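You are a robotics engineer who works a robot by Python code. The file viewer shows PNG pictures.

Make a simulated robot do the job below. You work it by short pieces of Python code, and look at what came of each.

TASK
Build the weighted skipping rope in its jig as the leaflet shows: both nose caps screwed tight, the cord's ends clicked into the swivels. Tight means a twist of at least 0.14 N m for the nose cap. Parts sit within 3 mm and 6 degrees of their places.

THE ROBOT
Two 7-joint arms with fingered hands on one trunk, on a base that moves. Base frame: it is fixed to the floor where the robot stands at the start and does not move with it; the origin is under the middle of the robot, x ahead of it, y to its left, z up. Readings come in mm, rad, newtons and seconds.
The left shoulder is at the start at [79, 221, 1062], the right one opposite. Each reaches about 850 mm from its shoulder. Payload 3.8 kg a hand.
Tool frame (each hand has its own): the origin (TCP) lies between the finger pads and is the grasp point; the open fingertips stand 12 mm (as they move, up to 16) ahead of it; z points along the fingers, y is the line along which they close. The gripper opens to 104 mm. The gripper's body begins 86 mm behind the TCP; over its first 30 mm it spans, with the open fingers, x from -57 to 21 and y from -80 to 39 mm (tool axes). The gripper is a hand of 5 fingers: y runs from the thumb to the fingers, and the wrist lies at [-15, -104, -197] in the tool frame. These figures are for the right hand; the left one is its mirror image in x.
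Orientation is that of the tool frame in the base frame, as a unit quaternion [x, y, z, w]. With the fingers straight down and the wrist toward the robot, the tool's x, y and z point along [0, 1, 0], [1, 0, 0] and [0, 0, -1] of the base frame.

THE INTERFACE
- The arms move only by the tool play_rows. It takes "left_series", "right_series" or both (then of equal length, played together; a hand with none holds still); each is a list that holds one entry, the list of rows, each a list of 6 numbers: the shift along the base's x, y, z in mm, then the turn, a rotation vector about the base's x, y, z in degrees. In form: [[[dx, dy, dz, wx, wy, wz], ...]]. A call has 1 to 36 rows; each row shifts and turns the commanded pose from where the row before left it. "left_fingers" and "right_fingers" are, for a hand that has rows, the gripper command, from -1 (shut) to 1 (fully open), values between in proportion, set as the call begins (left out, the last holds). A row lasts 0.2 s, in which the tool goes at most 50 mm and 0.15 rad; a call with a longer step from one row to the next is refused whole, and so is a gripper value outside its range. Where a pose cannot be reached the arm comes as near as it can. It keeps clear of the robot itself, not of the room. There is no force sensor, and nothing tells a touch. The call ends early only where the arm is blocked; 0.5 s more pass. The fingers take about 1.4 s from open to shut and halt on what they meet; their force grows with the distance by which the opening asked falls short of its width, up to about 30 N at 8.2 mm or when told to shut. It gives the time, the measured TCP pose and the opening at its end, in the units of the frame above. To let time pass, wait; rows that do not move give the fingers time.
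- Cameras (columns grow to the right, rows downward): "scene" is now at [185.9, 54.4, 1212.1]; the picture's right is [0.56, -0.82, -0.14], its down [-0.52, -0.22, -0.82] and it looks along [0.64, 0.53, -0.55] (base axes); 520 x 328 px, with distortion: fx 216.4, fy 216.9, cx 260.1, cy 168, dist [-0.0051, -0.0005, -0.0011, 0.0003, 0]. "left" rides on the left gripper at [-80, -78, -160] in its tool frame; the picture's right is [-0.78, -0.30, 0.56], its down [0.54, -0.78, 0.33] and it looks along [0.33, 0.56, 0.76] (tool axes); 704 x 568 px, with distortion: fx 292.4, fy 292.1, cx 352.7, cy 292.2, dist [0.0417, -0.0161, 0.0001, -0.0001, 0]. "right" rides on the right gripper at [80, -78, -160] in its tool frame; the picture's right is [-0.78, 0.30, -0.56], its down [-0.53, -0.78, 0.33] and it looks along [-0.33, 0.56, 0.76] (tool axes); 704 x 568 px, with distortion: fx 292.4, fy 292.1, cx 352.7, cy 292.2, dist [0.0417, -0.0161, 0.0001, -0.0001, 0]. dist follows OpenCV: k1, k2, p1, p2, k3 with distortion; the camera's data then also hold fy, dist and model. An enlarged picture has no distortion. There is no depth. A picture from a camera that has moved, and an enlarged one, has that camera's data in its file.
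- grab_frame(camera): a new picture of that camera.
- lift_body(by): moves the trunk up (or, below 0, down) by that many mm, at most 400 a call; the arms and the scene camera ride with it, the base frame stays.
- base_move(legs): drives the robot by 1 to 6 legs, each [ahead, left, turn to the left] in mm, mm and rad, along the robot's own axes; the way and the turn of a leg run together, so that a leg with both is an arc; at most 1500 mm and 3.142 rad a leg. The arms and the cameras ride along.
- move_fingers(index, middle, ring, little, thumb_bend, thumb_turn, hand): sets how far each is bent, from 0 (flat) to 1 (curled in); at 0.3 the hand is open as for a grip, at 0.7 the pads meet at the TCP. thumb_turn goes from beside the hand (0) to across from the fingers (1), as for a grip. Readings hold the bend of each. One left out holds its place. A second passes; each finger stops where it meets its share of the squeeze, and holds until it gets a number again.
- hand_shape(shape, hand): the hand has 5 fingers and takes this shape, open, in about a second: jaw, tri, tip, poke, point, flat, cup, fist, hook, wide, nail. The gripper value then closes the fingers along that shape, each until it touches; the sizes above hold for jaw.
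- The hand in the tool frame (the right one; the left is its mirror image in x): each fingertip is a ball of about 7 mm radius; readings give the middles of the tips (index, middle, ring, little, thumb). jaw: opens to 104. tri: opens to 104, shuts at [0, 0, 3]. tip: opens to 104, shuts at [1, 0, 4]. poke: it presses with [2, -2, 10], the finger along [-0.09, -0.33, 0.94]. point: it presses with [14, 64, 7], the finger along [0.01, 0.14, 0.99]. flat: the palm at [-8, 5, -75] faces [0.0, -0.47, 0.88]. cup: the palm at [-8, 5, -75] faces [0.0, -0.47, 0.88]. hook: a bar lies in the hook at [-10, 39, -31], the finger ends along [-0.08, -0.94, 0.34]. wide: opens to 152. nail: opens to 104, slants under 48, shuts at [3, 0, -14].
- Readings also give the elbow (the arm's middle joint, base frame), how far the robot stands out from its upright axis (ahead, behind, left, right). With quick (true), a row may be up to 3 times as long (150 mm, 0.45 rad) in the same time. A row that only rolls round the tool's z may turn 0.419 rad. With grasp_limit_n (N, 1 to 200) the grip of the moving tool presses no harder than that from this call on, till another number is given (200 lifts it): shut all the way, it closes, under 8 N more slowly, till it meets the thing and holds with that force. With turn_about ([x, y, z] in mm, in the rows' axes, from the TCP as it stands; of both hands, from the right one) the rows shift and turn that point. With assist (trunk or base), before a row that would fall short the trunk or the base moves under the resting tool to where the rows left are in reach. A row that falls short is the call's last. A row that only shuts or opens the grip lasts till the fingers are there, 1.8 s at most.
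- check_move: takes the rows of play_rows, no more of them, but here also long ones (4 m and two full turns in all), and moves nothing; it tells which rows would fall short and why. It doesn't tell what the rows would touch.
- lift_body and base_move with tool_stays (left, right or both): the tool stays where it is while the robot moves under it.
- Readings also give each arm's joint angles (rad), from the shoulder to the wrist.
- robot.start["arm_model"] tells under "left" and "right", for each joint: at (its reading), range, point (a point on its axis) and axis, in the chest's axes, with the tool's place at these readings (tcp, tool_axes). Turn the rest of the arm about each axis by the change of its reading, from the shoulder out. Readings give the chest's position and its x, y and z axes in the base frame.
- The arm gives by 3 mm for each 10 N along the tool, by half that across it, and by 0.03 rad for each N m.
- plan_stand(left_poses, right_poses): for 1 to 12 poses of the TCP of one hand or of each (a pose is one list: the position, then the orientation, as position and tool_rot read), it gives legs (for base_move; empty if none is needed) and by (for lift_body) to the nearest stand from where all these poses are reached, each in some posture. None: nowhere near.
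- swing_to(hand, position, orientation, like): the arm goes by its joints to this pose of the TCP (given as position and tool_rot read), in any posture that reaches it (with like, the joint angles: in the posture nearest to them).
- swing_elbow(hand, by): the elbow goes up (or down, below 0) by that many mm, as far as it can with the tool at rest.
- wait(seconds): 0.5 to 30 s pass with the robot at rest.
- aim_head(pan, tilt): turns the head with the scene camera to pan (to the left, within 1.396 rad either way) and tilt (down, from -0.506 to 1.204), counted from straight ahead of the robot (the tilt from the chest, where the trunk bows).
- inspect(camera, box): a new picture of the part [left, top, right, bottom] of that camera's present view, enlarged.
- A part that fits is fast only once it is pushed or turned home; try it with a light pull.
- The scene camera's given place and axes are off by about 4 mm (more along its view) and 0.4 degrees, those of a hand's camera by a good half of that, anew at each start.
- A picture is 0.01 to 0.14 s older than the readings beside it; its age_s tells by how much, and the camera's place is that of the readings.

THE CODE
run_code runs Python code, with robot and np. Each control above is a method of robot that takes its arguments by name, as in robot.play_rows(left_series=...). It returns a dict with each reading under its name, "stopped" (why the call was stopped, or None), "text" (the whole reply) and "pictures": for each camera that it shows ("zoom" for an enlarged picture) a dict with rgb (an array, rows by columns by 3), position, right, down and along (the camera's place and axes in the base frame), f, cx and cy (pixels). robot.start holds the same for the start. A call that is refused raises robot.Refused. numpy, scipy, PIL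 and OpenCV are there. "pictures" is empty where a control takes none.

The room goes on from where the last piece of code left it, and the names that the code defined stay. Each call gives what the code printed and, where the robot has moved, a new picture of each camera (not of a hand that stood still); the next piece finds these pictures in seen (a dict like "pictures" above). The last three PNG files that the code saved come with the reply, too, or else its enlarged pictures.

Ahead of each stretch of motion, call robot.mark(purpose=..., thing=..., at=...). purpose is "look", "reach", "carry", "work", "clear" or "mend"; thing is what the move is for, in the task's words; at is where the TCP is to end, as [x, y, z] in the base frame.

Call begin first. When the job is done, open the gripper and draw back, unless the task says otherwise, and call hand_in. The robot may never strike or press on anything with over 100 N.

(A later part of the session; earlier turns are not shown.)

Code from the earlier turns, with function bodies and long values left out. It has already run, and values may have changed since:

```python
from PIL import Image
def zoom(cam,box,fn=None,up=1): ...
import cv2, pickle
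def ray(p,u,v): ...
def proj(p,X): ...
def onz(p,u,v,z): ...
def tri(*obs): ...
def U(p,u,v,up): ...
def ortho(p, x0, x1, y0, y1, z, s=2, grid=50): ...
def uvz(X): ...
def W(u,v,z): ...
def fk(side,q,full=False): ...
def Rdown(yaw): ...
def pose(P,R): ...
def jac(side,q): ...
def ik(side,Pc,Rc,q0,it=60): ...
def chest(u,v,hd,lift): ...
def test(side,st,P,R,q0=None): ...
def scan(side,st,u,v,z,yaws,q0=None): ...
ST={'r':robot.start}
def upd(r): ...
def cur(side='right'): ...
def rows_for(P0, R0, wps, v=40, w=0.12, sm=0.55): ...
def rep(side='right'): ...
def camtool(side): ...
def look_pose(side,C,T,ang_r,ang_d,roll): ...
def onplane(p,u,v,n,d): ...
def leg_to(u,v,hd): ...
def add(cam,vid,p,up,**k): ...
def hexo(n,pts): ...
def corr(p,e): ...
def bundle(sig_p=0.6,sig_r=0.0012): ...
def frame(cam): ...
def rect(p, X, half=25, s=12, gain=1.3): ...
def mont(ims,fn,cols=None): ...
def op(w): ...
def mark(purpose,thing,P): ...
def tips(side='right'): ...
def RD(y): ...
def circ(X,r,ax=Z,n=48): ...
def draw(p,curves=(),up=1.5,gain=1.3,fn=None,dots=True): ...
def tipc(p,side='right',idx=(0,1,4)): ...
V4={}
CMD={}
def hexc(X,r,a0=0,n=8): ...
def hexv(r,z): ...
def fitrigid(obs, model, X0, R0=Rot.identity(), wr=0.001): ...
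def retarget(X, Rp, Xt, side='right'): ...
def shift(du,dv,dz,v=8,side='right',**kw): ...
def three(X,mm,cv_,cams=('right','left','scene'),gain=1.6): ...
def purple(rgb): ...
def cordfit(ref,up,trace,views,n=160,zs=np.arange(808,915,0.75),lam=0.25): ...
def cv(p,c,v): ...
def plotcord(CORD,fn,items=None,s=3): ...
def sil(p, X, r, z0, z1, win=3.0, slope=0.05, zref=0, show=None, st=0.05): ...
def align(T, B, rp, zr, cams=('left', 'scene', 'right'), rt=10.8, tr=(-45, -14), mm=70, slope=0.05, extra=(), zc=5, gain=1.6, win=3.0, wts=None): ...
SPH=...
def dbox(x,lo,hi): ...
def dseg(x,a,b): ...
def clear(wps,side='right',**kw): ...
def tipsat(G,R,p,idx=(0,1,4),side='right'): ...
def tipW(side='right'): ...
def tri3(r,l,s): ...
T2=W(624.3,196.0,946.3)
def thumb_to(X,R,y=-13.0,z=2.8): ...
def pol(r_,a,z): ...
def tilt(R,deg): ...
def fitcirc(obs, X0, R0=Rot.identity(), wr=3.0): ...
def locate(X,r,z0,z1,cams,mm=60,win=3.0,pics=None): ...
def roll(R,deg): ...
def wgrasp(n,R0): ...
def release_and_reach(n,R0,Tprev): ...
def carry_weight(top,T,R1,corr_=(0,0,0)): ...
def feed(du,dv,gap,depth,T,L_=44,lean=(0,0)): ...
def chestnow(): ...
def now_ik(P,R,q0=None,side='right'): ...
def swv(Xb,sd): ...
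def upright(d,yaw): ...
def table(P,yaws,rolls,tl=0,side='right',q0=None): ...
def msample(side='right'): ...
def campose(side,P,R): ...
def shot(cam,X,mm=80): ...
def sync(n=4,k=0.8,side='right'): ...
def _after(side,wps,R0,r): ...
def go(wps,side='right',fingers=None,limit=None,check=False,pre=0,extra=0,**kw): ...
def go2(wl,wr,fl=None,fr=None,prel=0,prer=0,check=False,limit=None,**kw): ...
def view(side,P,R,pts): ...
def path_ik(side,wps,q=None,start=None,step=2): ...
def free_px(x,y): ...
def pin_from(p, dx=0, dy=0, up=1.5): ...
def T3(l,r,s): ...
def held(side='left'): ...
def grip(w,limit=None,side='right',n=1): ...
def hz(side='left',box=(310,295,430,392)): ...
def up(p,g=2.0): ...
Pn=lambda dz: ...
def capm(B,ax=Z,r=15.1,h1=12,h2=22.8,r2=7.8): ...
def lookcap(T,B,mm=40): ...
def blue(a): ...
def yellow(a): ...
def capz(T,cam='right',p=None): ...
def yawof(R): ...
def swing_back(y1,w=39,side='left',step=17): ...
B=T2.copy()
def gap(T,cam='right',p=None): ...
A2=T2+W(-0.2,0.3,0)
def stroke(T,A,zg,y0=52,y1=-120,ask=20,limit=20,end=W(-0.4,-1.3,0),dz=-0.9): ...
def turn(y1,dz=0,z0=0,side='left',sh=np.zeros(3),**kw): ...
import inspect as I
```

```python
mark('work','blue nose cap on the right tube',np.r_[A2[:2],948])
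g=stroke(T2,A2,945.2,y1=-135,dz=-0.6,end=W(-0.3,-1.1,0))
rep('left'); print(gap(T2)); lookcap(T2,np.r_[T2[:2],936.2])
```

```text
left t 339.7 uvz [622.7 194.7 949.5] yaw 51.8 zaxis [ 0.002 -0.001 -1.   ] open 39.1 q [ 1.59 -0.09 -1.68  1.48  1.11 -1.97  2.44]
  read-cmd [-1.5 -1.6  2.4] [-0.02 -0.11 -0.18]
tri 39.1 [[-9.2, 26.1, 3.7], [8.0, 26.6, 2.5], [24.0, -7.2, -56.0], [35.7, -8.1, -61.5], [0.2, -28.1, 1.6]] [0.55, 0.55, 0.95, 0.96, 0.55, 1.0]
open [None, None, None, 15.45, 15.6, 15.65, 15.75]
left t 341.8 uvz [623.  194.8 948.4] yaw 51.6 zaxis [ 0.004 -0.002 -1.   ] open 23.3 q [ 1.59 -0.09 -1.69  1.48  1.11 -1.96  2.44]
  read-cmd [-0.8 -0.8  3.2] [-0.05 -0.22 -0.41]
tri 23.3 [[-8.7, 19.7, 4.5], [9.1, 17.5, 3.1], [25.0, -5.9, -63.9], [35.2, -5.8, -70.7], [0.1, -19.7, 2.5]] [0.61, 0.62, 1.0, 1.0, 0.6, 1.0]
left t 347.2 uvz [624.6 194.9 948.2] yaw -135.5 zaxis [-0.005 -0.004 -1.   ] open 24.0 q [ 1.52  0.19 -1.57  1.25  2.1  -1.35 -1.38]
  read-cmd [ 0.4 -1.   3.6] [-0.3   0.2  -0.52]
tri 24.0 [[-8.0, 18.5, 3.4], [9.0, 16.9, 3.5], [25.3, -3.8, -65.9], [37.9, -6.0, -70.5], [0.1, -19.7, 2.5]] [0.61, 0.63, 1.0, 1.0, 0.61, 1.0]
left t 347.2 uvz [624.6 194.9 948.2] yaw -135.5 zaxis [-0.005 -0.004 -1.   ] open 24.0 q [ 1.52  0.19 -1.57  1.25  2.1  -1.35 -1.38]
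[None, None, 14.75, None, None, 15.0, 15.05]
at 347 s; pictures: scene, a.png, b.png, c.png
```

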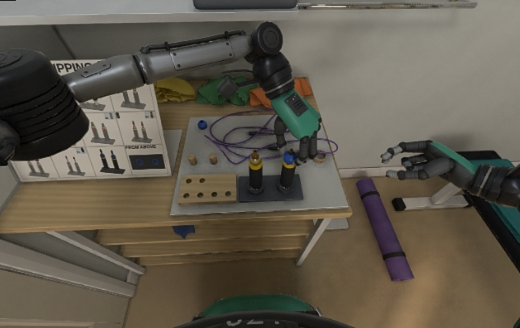

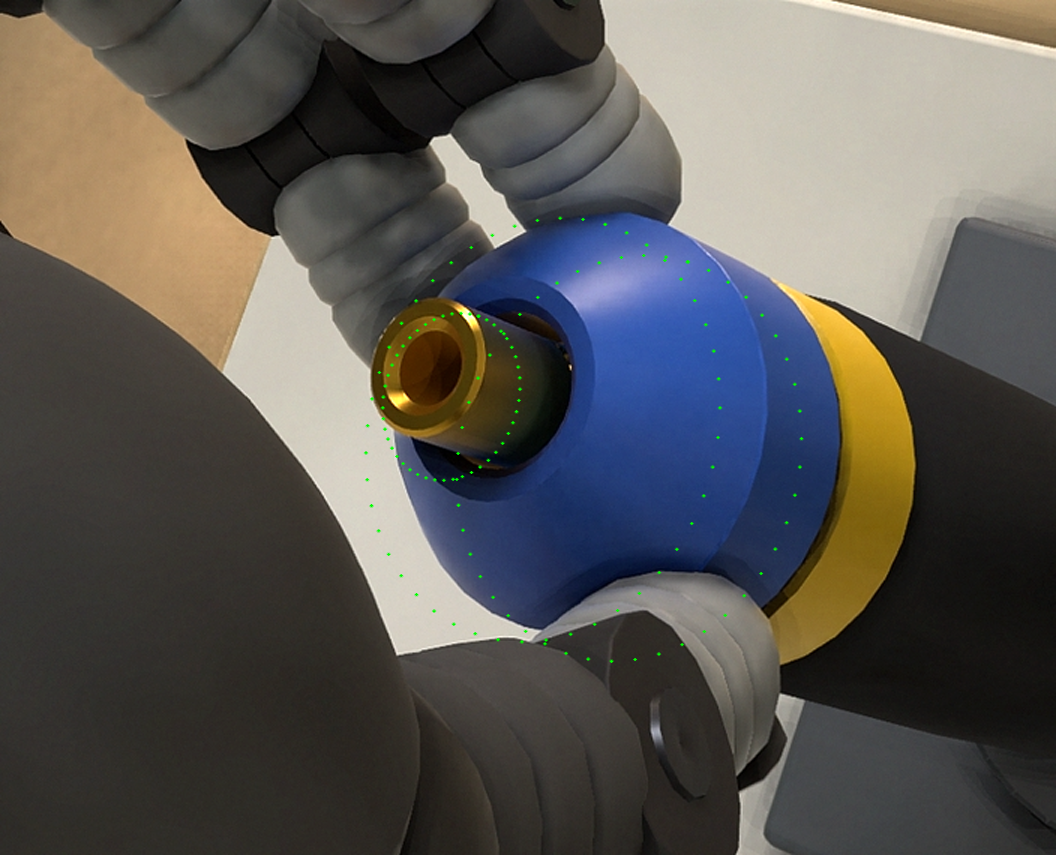

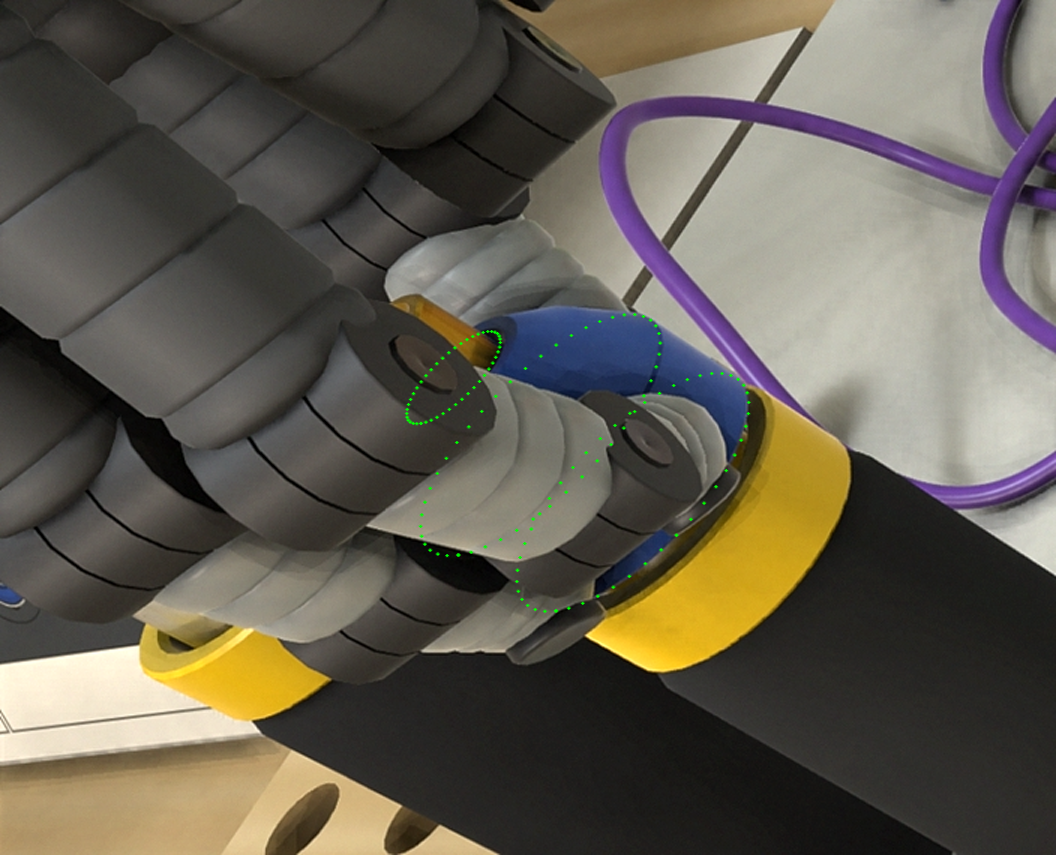

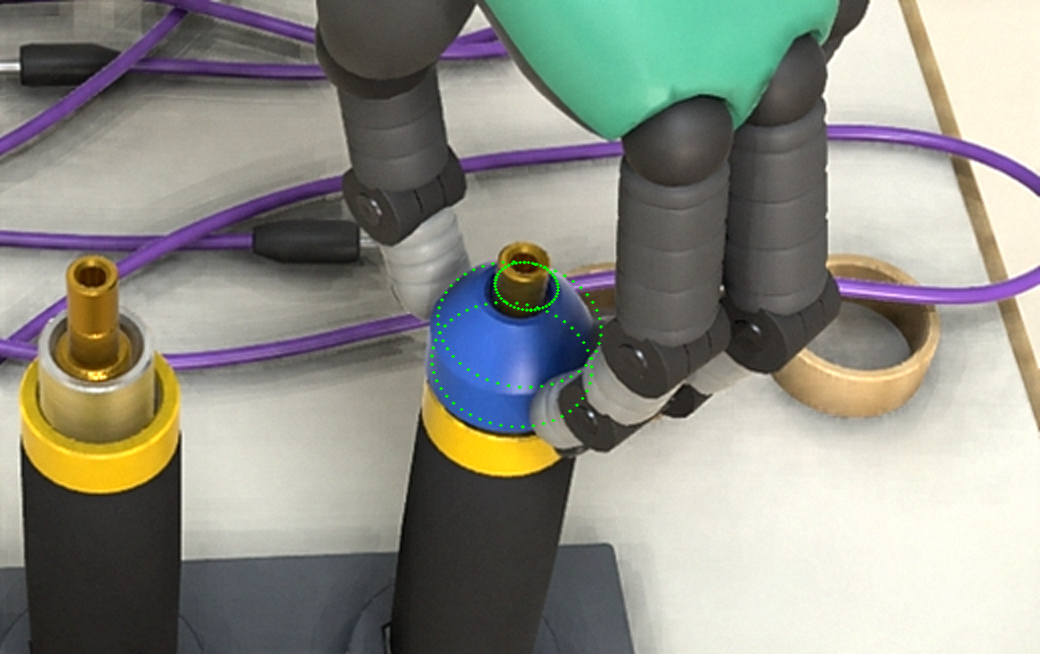

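```python
g=stroke(T2,A2,944.2,y1=-135,dz=-0.6,end=W(-0.3,-1.1,0))
print(gap(T2)); lookcap(T2,np.r_[T2[:2],935.0])
```

```text
left t 351.8 uvz [624.6 196.5 948.4] yaw 51.5 zaxis [ 0.002 -0.001 -1.   ] open 39.1 q [ 1.6  -0.09 -1.69  1.49  1.12 -1.96  2.44]
  read-cmd [0.4 0.6 3.8] [-0.02 -0.11 -0.54]
tri 39.1 [[-8.2, 25.9, 4.3], [8.8, 25.7, 3.6], [25.0, -7.2, -54.4], [36.3, -7.3, -61.7], [-0.1, -26.5, 2.5]] [0.55, 0.56, 0.95, 0.96, 0.55, 1.0]
open [None, None, None, None, 14.75, 14.9, 14.9]
left t 353.7 uvz [624.6 196.6 948.1] yaw 51.2 zaxis [ 0.004 -0.002 -1.   ] open 23.6 q [ 1.6  -0.09 -1.69  1.49  1.12 -1.96  2.44]
  read-cmd [0.8 1.1 3.9] [-0.05 -0.22 -0.77]
tri 23.6 [[-8.0, 18.0, 4.5], [8.5, 17.0, 3.8], [24.6, -5.9, -63.9], [36.4, -5.8, -68.5], [-0.8, -19.8, 2.2]] [0.62, 0.63, 1.0, 1.0, 0.59, 1.0]
left t 359.1 uvz [624.  193.8 948.7] yaw -135.5 zaxis [-0.008 -0.009 -1.   ] open 18.4 q [ 1.52  0.19 -1.55  1.25  2.09 -1.36 -1.38]
  read-cmd [-0.2 -2.1  5.1] [-0.63  0.3  -0.52]
tri 18.4 [[-8.2, 14.8, 4.1], [8.5, 17.0, 3.8], [24.3, -6.9, -56.7], [35.9, -9.0, -62.4], [-0.2, -17.1, 4.0]] [0.64, 0.62, 0.95, 0.96, 0.63, 1.0]
[None, None, None, None, None, None, None]
at 359 s; pictures: scene, left, a.png, b.png, c.png
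```

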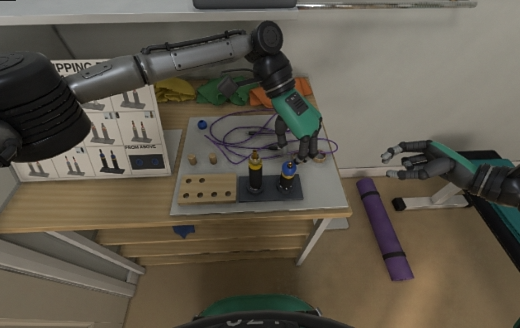

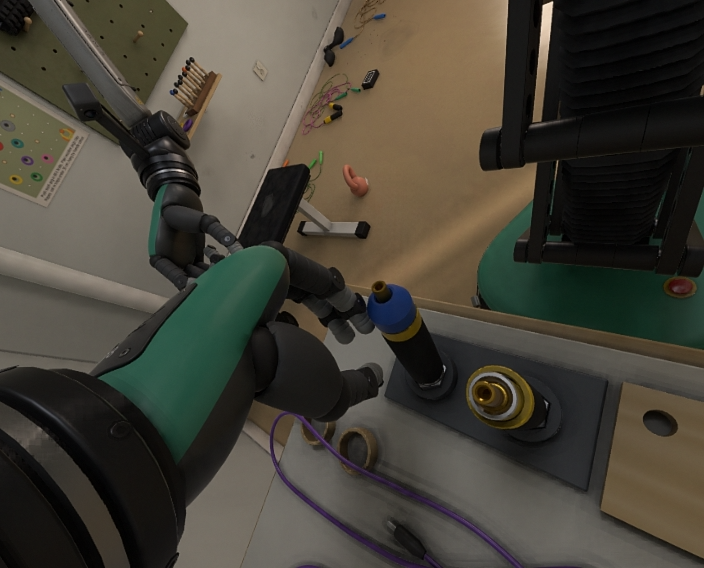

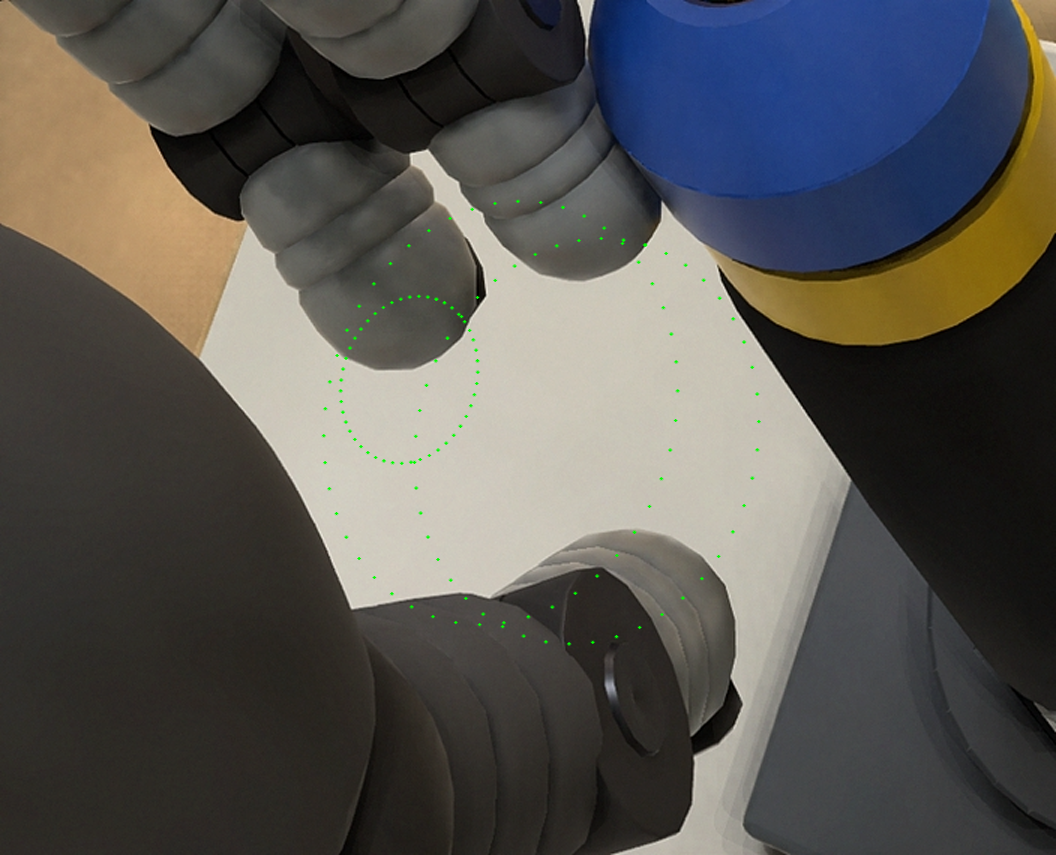

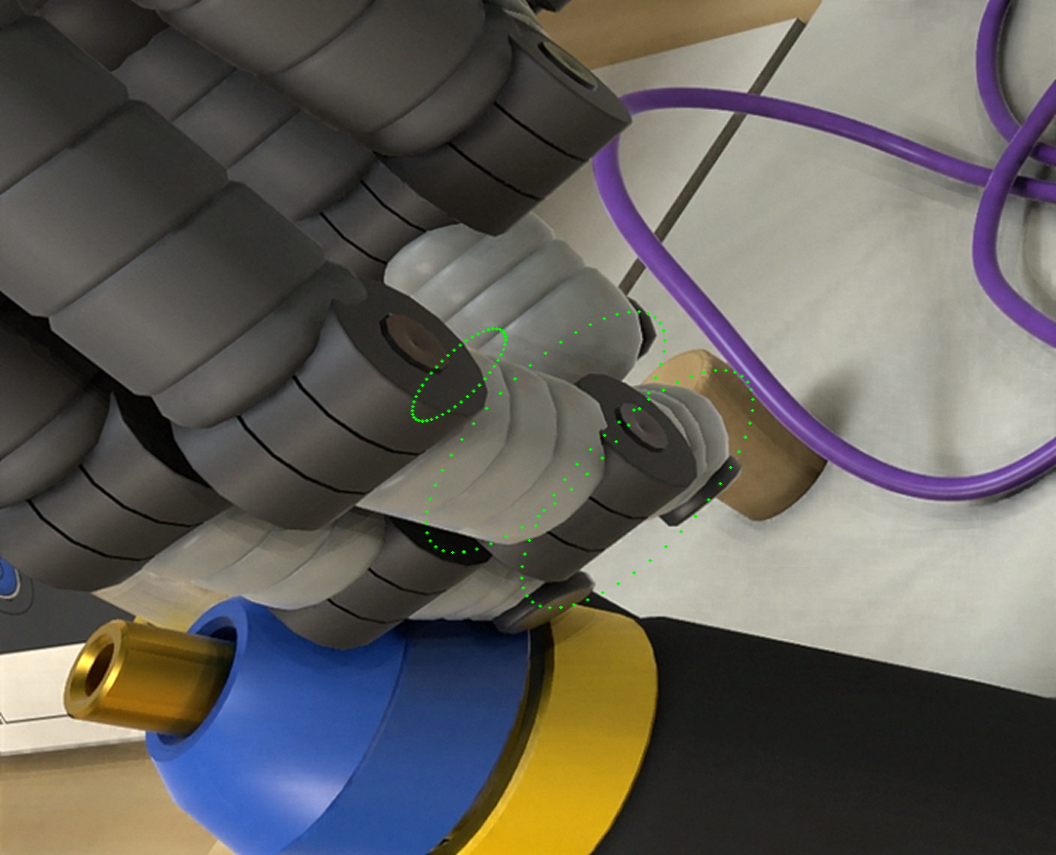

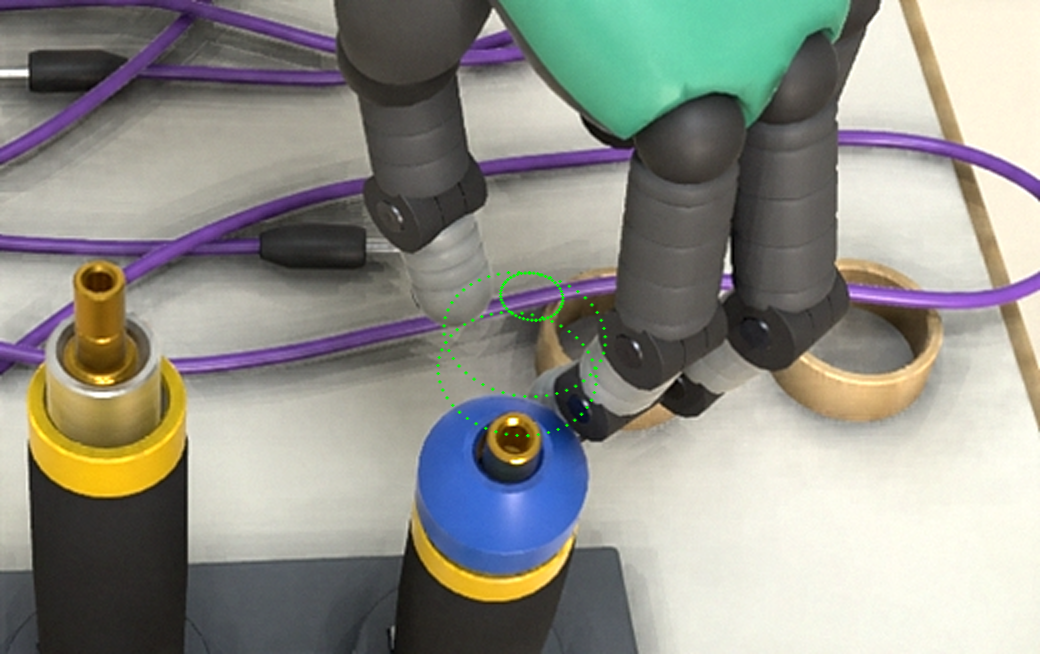

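```python
for c,fn,mm in zip(('left','right','scene'),'abc',(110,110,100)):
    p=shot(c,np.r_[T2[:2],885]+W(-12,5,0),mm); V4[c]=p; Image.fromarray(up(p,1.5 if c!='scene' else 2)).save(fn+'.png')
tips('left'); rep('left')
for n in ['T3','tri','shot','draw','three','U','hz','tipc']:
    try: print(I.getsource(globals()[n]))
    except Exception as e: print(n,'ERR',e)
```

```text
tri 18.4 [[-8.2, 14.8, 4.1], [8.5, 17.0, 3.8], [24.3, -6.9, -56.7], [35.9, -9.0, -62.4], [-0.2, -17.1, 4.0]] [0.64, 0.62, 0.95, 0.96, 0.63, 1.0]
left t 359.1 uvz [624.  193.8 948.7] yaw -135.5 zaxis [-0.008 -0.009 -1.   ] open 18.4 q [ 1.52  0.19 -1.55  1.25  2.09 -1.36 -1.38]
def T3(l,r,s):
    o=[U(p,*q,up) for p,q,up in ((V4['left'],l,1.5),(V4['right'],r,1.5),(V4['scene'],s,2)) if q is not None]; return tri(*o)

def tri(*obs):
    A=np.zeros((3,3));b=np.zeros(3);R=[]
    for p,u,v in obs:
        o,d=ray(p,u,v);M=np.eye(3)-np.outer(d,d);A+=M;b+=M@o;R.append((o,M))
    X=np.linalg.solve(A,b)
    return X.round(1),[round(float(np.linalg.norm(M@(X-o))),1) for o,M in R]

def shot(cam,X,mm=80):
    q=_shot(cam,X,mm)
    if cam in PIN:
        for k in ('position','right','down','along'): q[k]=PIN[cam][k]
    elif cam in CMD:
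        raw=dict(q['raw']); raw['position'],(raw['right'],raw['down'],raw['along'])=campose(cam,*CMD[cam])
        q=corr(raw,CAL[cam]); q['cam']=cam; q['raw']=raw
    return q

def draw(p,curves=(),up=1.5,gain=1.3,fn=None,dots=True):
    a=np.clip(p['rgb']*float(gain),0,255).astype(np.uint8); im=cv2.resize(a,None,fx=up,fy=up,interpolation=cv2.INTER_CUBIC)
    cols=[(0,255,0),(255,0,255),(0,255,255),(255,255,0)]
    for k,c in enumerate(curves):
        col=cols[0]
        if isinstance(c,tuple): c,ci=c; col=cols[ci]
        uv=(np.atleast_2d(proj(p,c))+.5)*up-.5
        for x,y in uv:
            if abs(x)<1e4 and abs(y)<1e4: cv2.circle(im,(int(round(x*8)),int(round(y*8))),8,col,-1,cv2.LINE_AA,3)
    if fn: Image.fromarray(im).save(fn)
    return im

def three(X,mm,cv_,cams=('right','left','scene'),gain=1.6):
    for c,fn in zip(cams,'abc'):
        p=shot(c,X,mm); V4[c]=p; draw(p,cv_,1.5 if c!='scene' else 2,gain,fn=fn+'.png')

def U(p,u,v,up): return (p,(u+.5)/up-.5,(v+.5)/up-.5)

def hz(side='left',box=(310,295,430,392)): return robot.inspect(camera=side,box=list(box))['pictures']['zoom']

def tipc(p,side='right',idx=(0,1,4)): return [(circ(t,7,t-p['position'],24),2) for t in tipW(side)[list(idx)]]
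at 359 s; pictures: a.png, b.png, c.png
```

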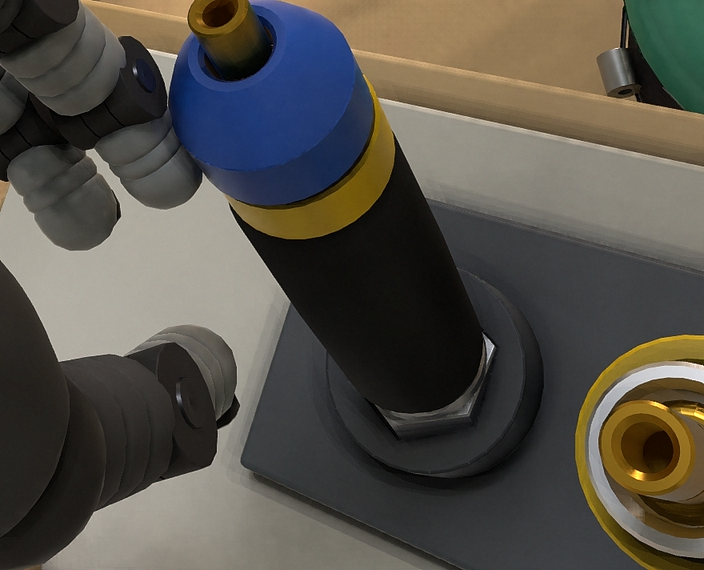

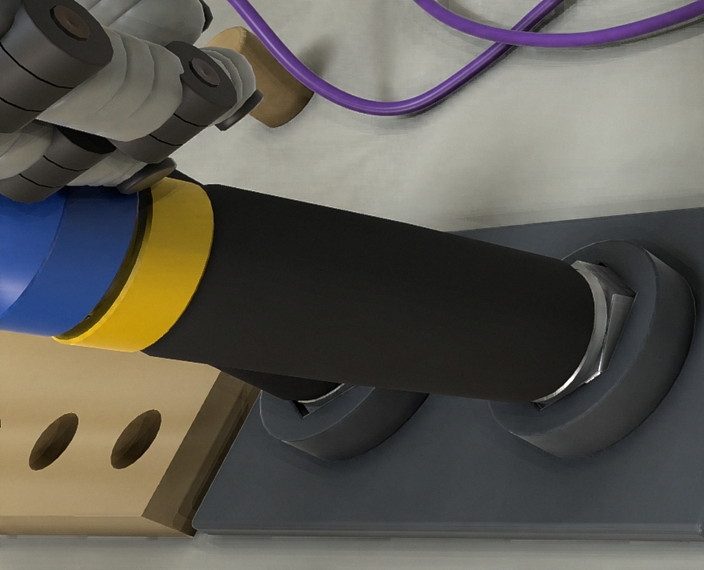

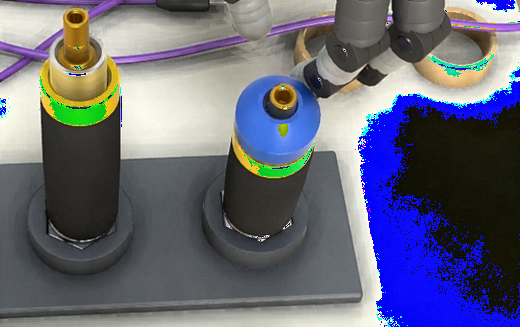

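```python
three(W(596,204,950),45,[],cams=('left','right','scene'))
print([ (uvz(t)) for t in tipW('left')])
```

```text
[array([607.9, 191.3, 939.5]), array([618.2, 177.9, 939.8]), array([ 646.3,  183.6, 1000.3]), array([ 655.9,  176.9, 1006. ]), array([636.1, 208.2, 939.6])]
at 359 s; pictures: a.png, b.png, c.png
```

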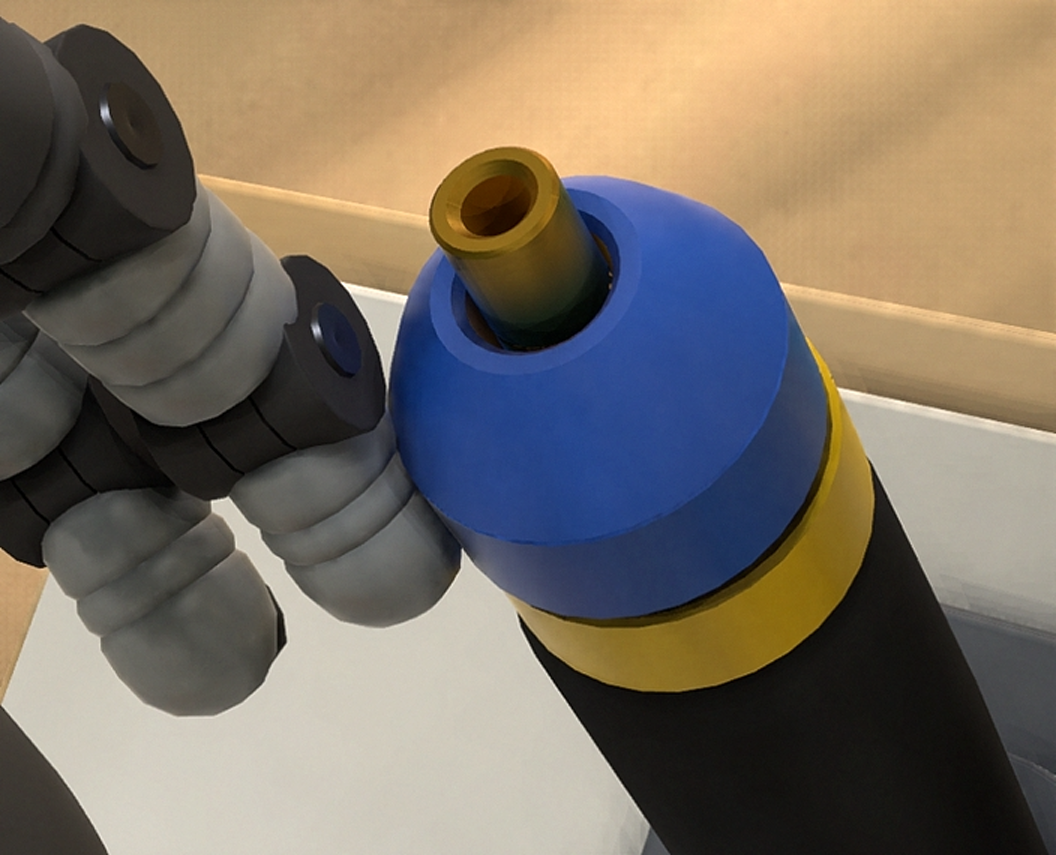

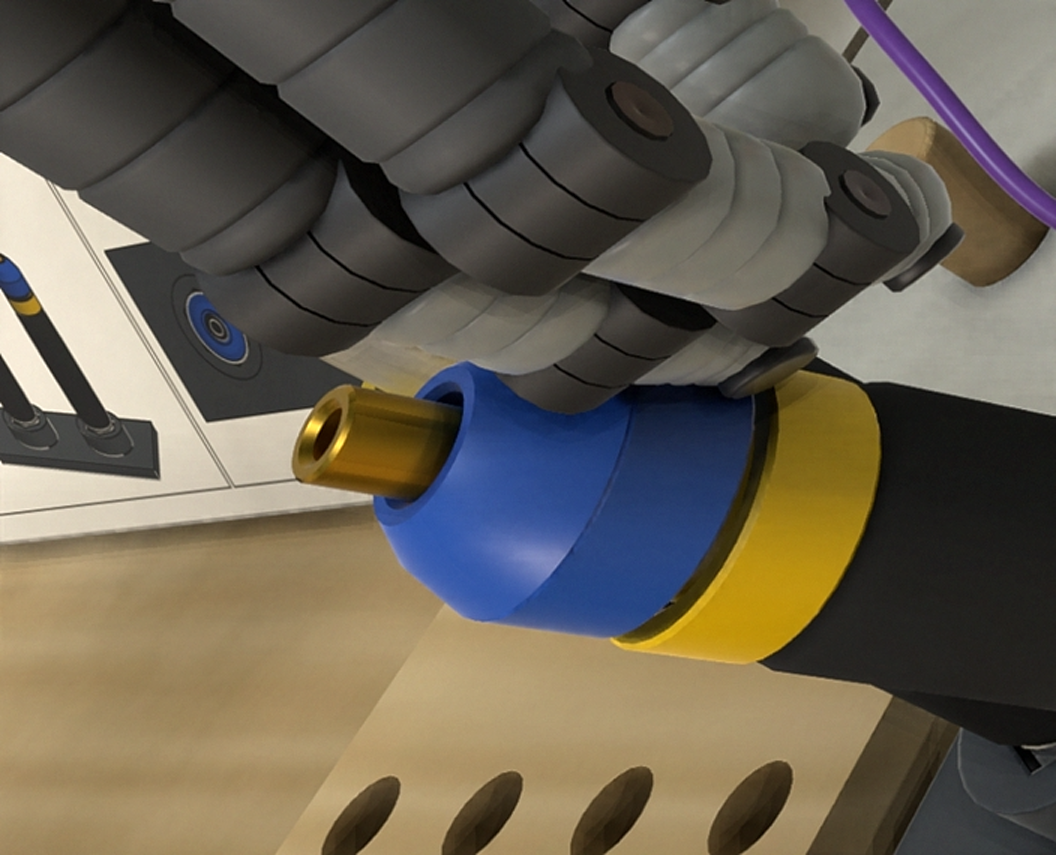

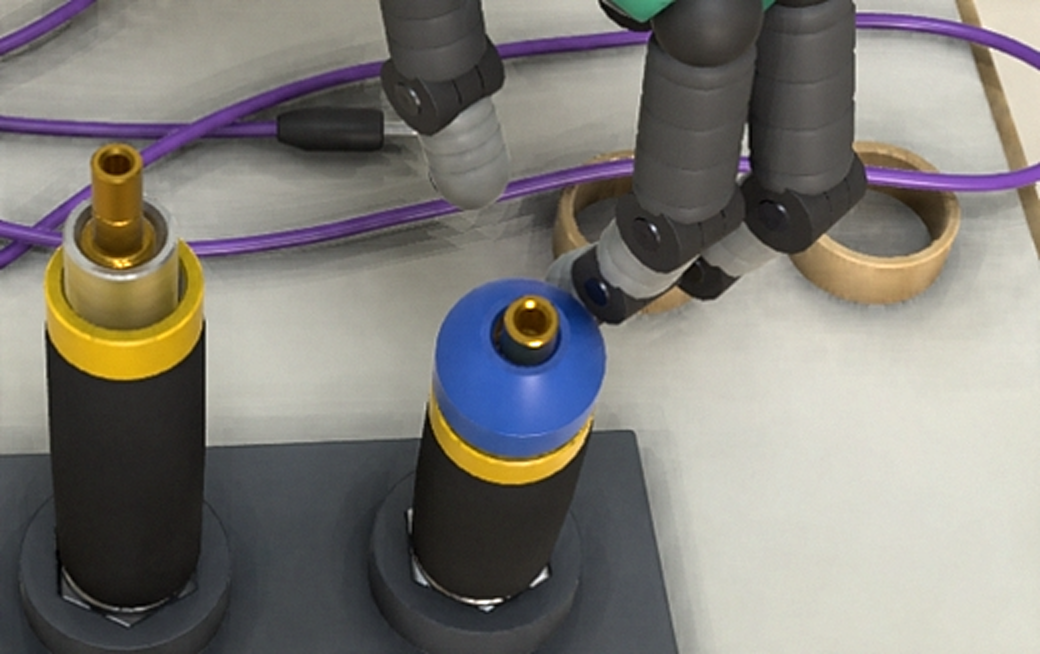

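```python
X,e=T3((495,201),(322,435),(531,320)); print(uvz(X),e); TOP2=X
three(W(624.3,196,828),36,[],cams=('left','right','scene'),gain=2.2)
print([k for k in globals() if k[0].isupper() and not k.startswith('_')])
```

```text
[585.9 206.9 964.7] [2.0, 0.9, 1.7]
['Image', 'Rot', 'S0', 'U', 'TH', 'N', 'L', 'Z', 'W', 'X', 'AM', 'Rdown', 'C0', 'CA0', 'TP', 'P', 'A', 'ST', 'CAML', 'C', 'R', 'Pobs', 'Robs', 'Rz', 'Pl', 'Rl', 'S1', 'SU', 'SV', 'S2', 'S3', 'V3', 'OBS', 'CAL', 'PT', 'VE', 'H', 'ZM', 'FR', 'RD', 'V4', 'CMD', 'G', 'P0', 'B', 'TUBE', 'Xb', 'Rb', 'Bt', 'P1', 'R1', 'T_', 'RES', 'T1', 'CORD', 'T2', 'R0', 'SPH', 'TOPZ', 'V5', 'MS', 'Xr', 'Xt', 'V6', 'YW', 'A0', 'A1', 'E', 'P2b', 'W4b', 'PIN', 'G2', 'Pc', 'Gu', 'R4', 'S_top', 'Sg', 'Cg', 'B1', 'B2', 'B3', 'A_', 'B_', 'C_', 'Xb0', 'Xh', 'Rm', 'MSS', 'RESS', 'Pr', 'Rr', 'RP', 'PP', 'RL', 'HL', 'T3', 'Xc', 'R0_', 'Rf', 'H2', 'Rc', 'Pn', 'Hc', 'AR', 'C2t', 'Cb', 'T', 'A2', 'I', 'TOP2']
at 359 s; pictures: a.png, b.png, c.png
```

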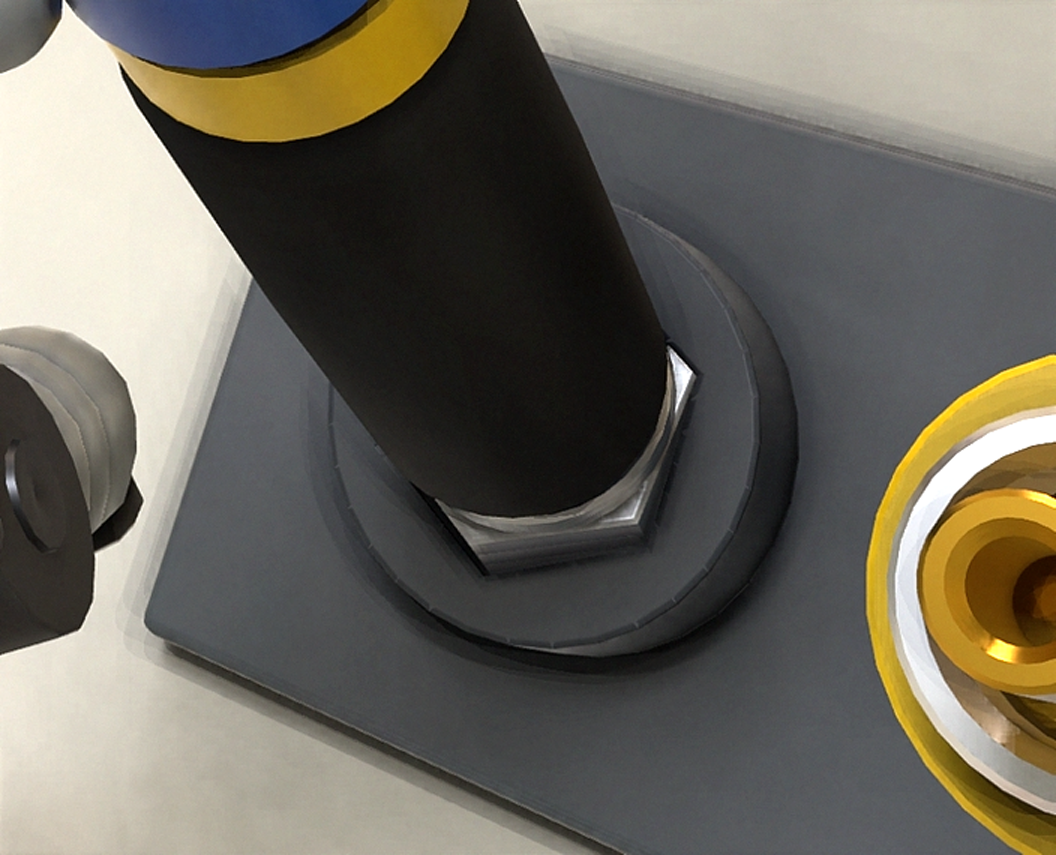

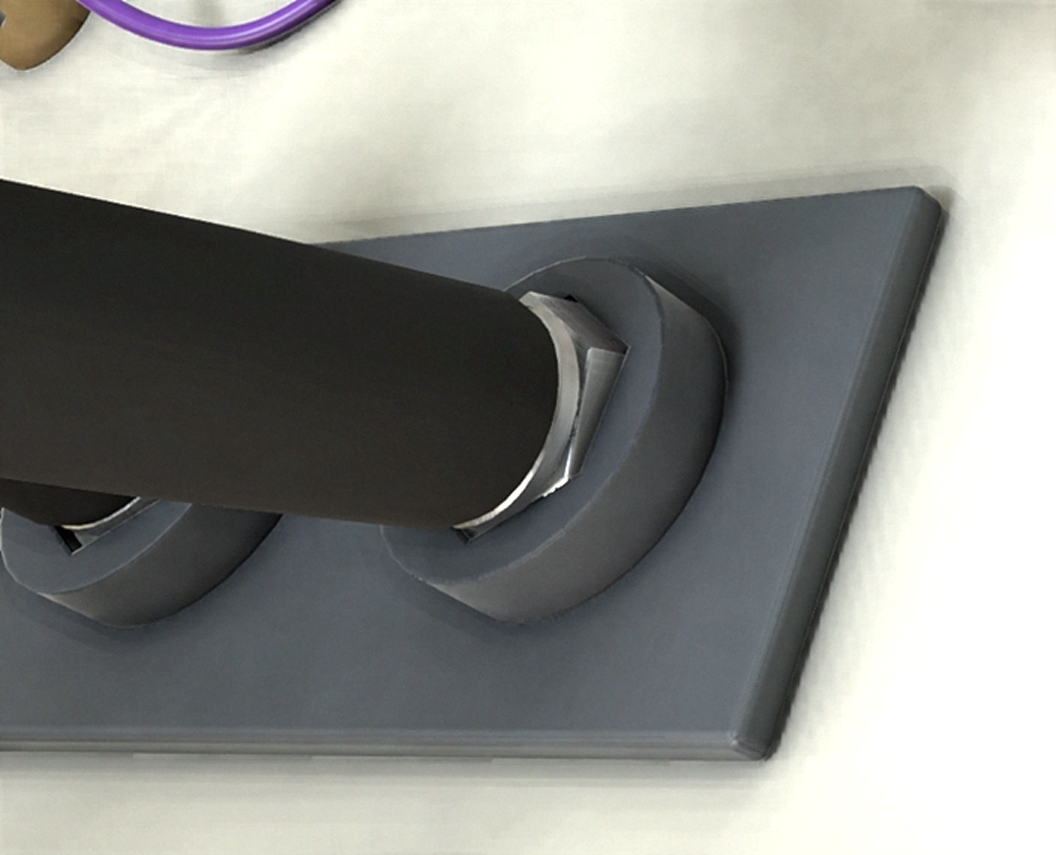

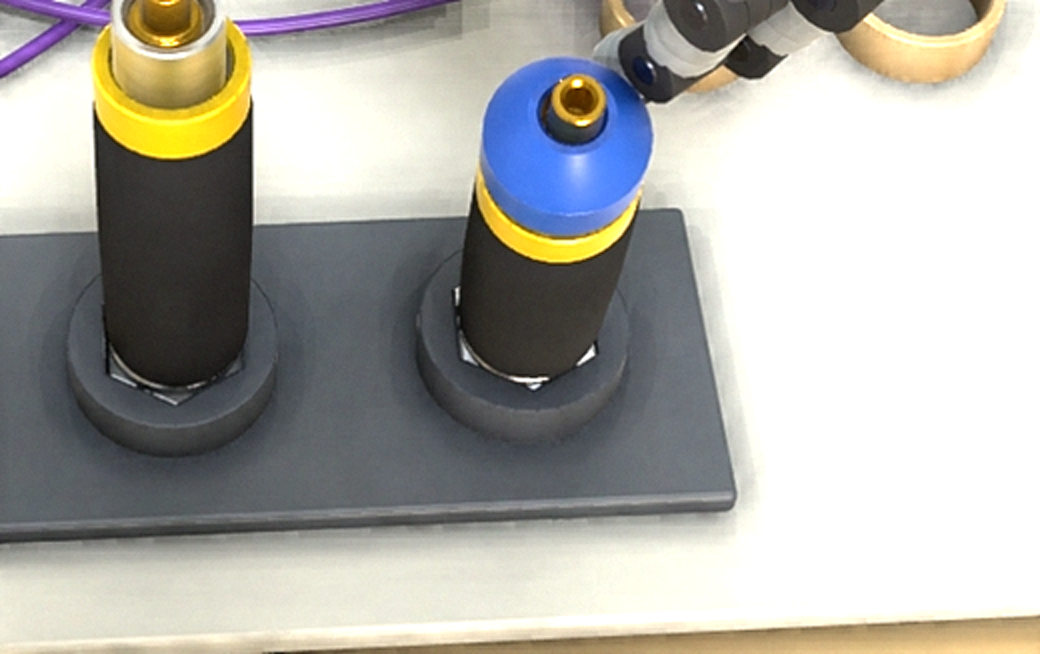

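```python
P,R=CMD['left']; d=W(0.96,-0.27,0)
mark('mend','right handle leaning in its socket',P+d*12)
go([(P+d*12,None,6)],side='left')
three(W(606,201,935),60,[],cams=('left','right','scene'))
```

```text
left t 360.5 uvz [635.5 192.3 947.4] yaw -135.5 zaxis [-0.004  0.    -1.   ] open 18.9 q [ 1.54  0.15 -1.57  1.18  2.11 -1.38 -1.42]
  read-cmd [-0.2 -0.4  3.8] [-0.05  0.25 -0.52]
at 361 s; pictures: scene, left, a.png, b.png, c.png
```

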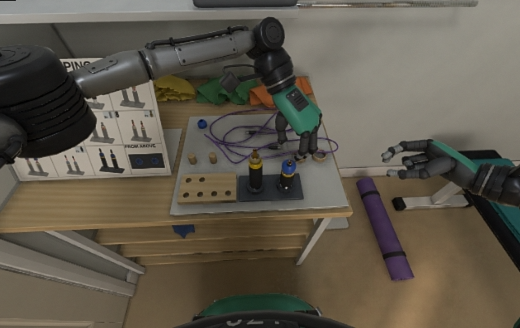

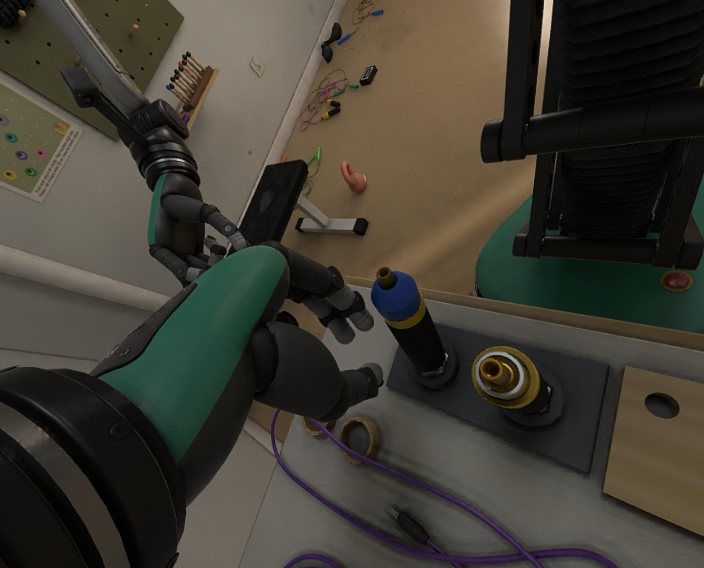

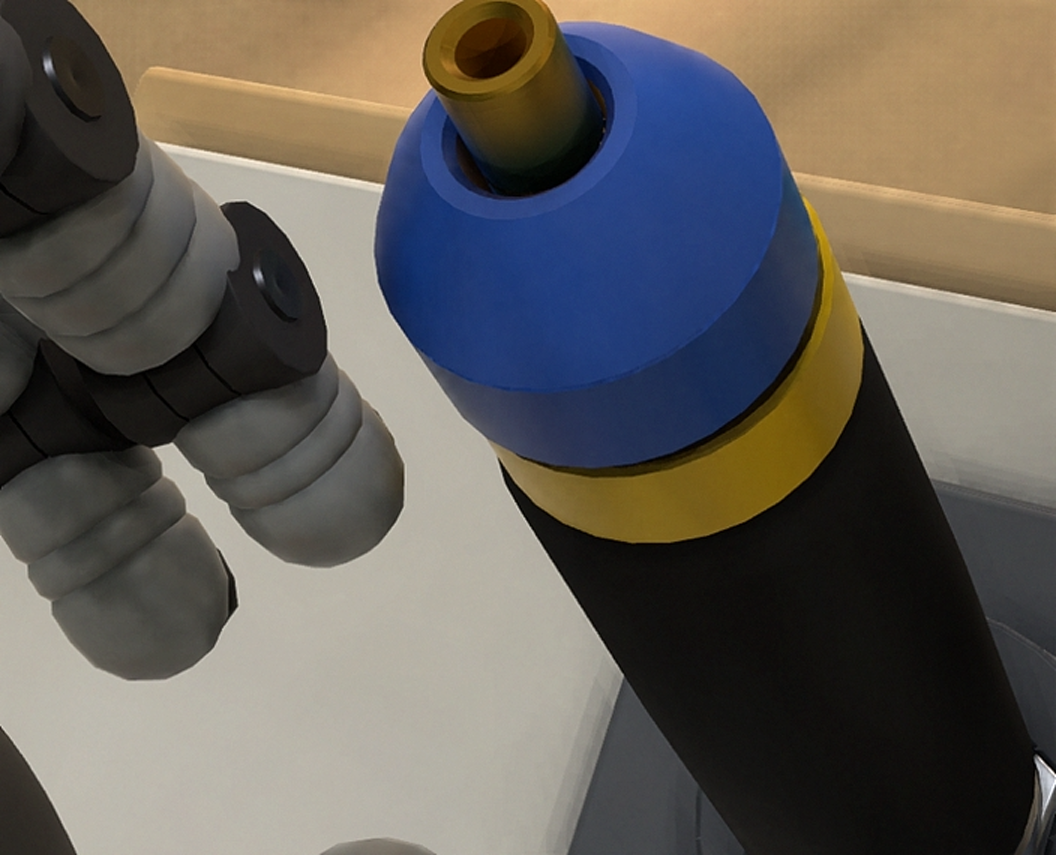

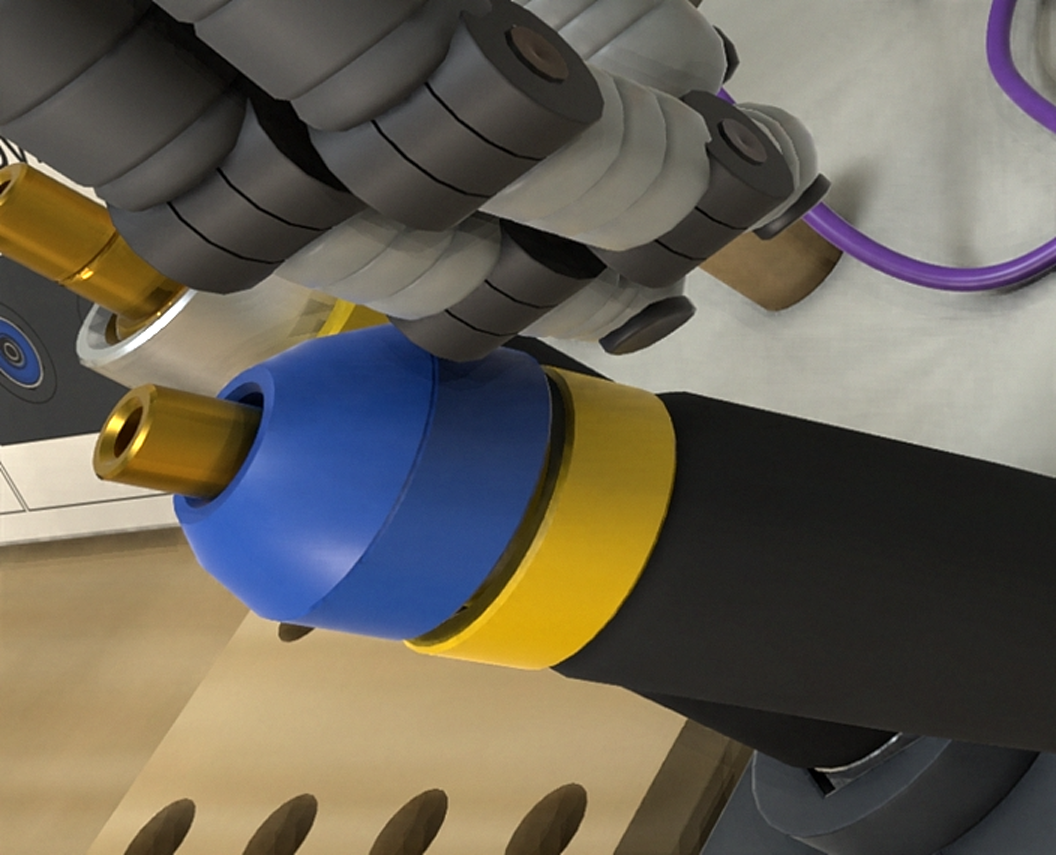

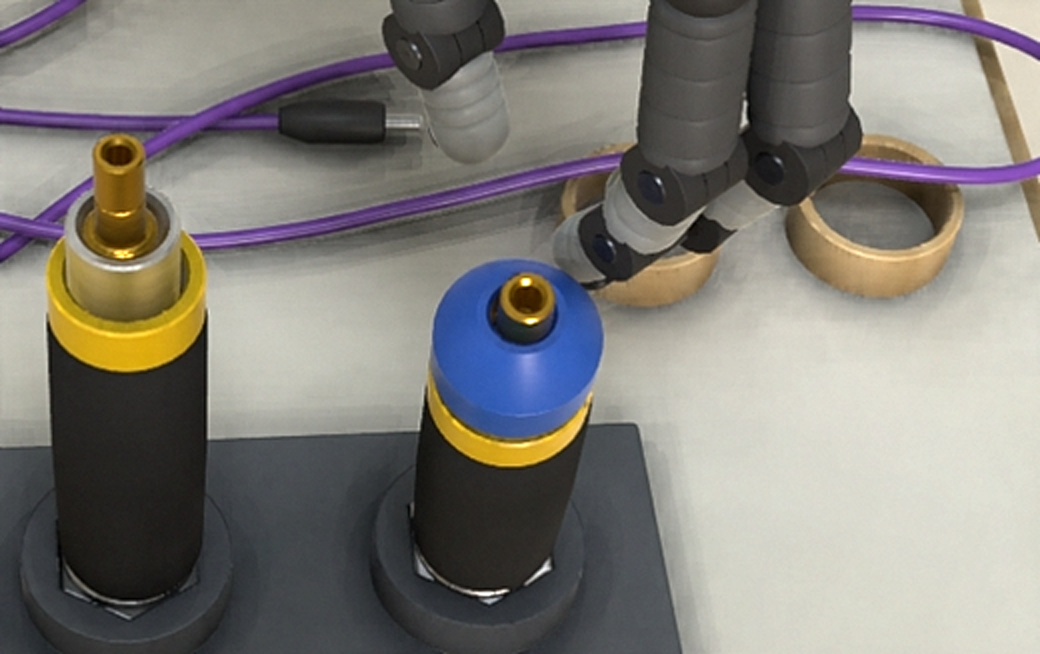

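```python
X,e=T3((492,48),(123,434),(527,295)); print(uvz(X),e)
X2,e=T3(None,(123,434),(527,295)); print(uvz(X2),e)
```

```text
[589.2 206.6 966.5] [1.0, 0.4, 1.3]
[589.3 205.8 966.9] [0.7, 0.7]
at 361 s; pictures: none, as the robot has not moved
```

```python
TOP2=X2.copy(); FOOT=W(624.8,195.8,823)
ax=(TOP2-FOOT); Ln=np.linalg.norm(ax); ax/=Ln; print('lean',np.degrees(np.arccos(ax[2])),uvz(ax*100),Ln)
def gap2(top,ax,cam='right'):
    p=shot(cam,top-ax*30,30); d=p['position']-top; d-=ax*(d@ax); d/=np.linalg.norm(d); e=np.cross(ax,d); s=np.arange(-55,-15,0.05); out=[]
    for da in (-50,-35,-20,0,20,35,50):
        a=np.radians(da); X=top+s[:,None]*ax+15.2*(np.cos(a)*d+np.sin(a)*e)
        uv=proj(p,X).astype(np.float32); px=cv2.remap(p['rgb'],uv[None,:,0],uv[None,:,1],cv2.INTER_LINEAR)[0]; m=blue(px); y=yellow(px)
        out.append((round(float(s[m.argmax()]-s[y.argmax()]),2),round(float(s[m.argmax()]),1)) if m.sum()>30 and y.sum()>30 else None)
    draw(p,[circ(top,4.4,ax),circ(top-ax*31.5,15.3,ax),circ(top-ax*45.5,15.1,ax)],1.5,1.8,fn='a.png'); return out
print(gap2(TOP2,ax))
rep('right'); print(ST['r']['right_elbow'] if 'right_elbow' in ST['r'] else list(ST['r'].keys()))
table(W(624,196,890),[-30,-20,-10,0,10,20,30],[60,70,80,90],side='right')
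print(SPH)
```

```text
lean 14.376166724639695 [-23.9   6.7  96.9] 148.5516690272248
[(14.75, -31.1), (14.55, -31.2), (14.35, -31.3), (14.25, -31.3), (14.2, -31.3), (14.05, -31.4), (13.85, -31.4)]
right t 360.5 uvz [590.7 -19.2 940.3] yaw -9.9 zaxis [ 0.148  0.861 -0.487] open 25.9 q [-0.23  2.04 -0.64  2.04 -2.02 -0.7  -1.61]
[331.3, -129.1, 1307.8]
roll\yaw   -30   -20   -10     0    10    20    30
     60   0.08  0.27  0.34  0.44  0.14     -     -
     70   0.29  0.35  0.43  0.53     -     -     -
     80   0.39  0.45  0.53  0.63     -     -     -
     90   0.51  0.56  0.64  0.67     -     -     -
[((80, -78, -160), 30), ((40, -90, -175), 25), ((-15, -104, -197), 62), ((-15, -70, -150), 52), ((-15, -25, -110), 45), ((-15, 15, -85), 38), ((-40, 15, -45), 22), ((0, 35, -45), 22), ((0, -40, -50), 22)]
at 361 s; pictures: a.png
```

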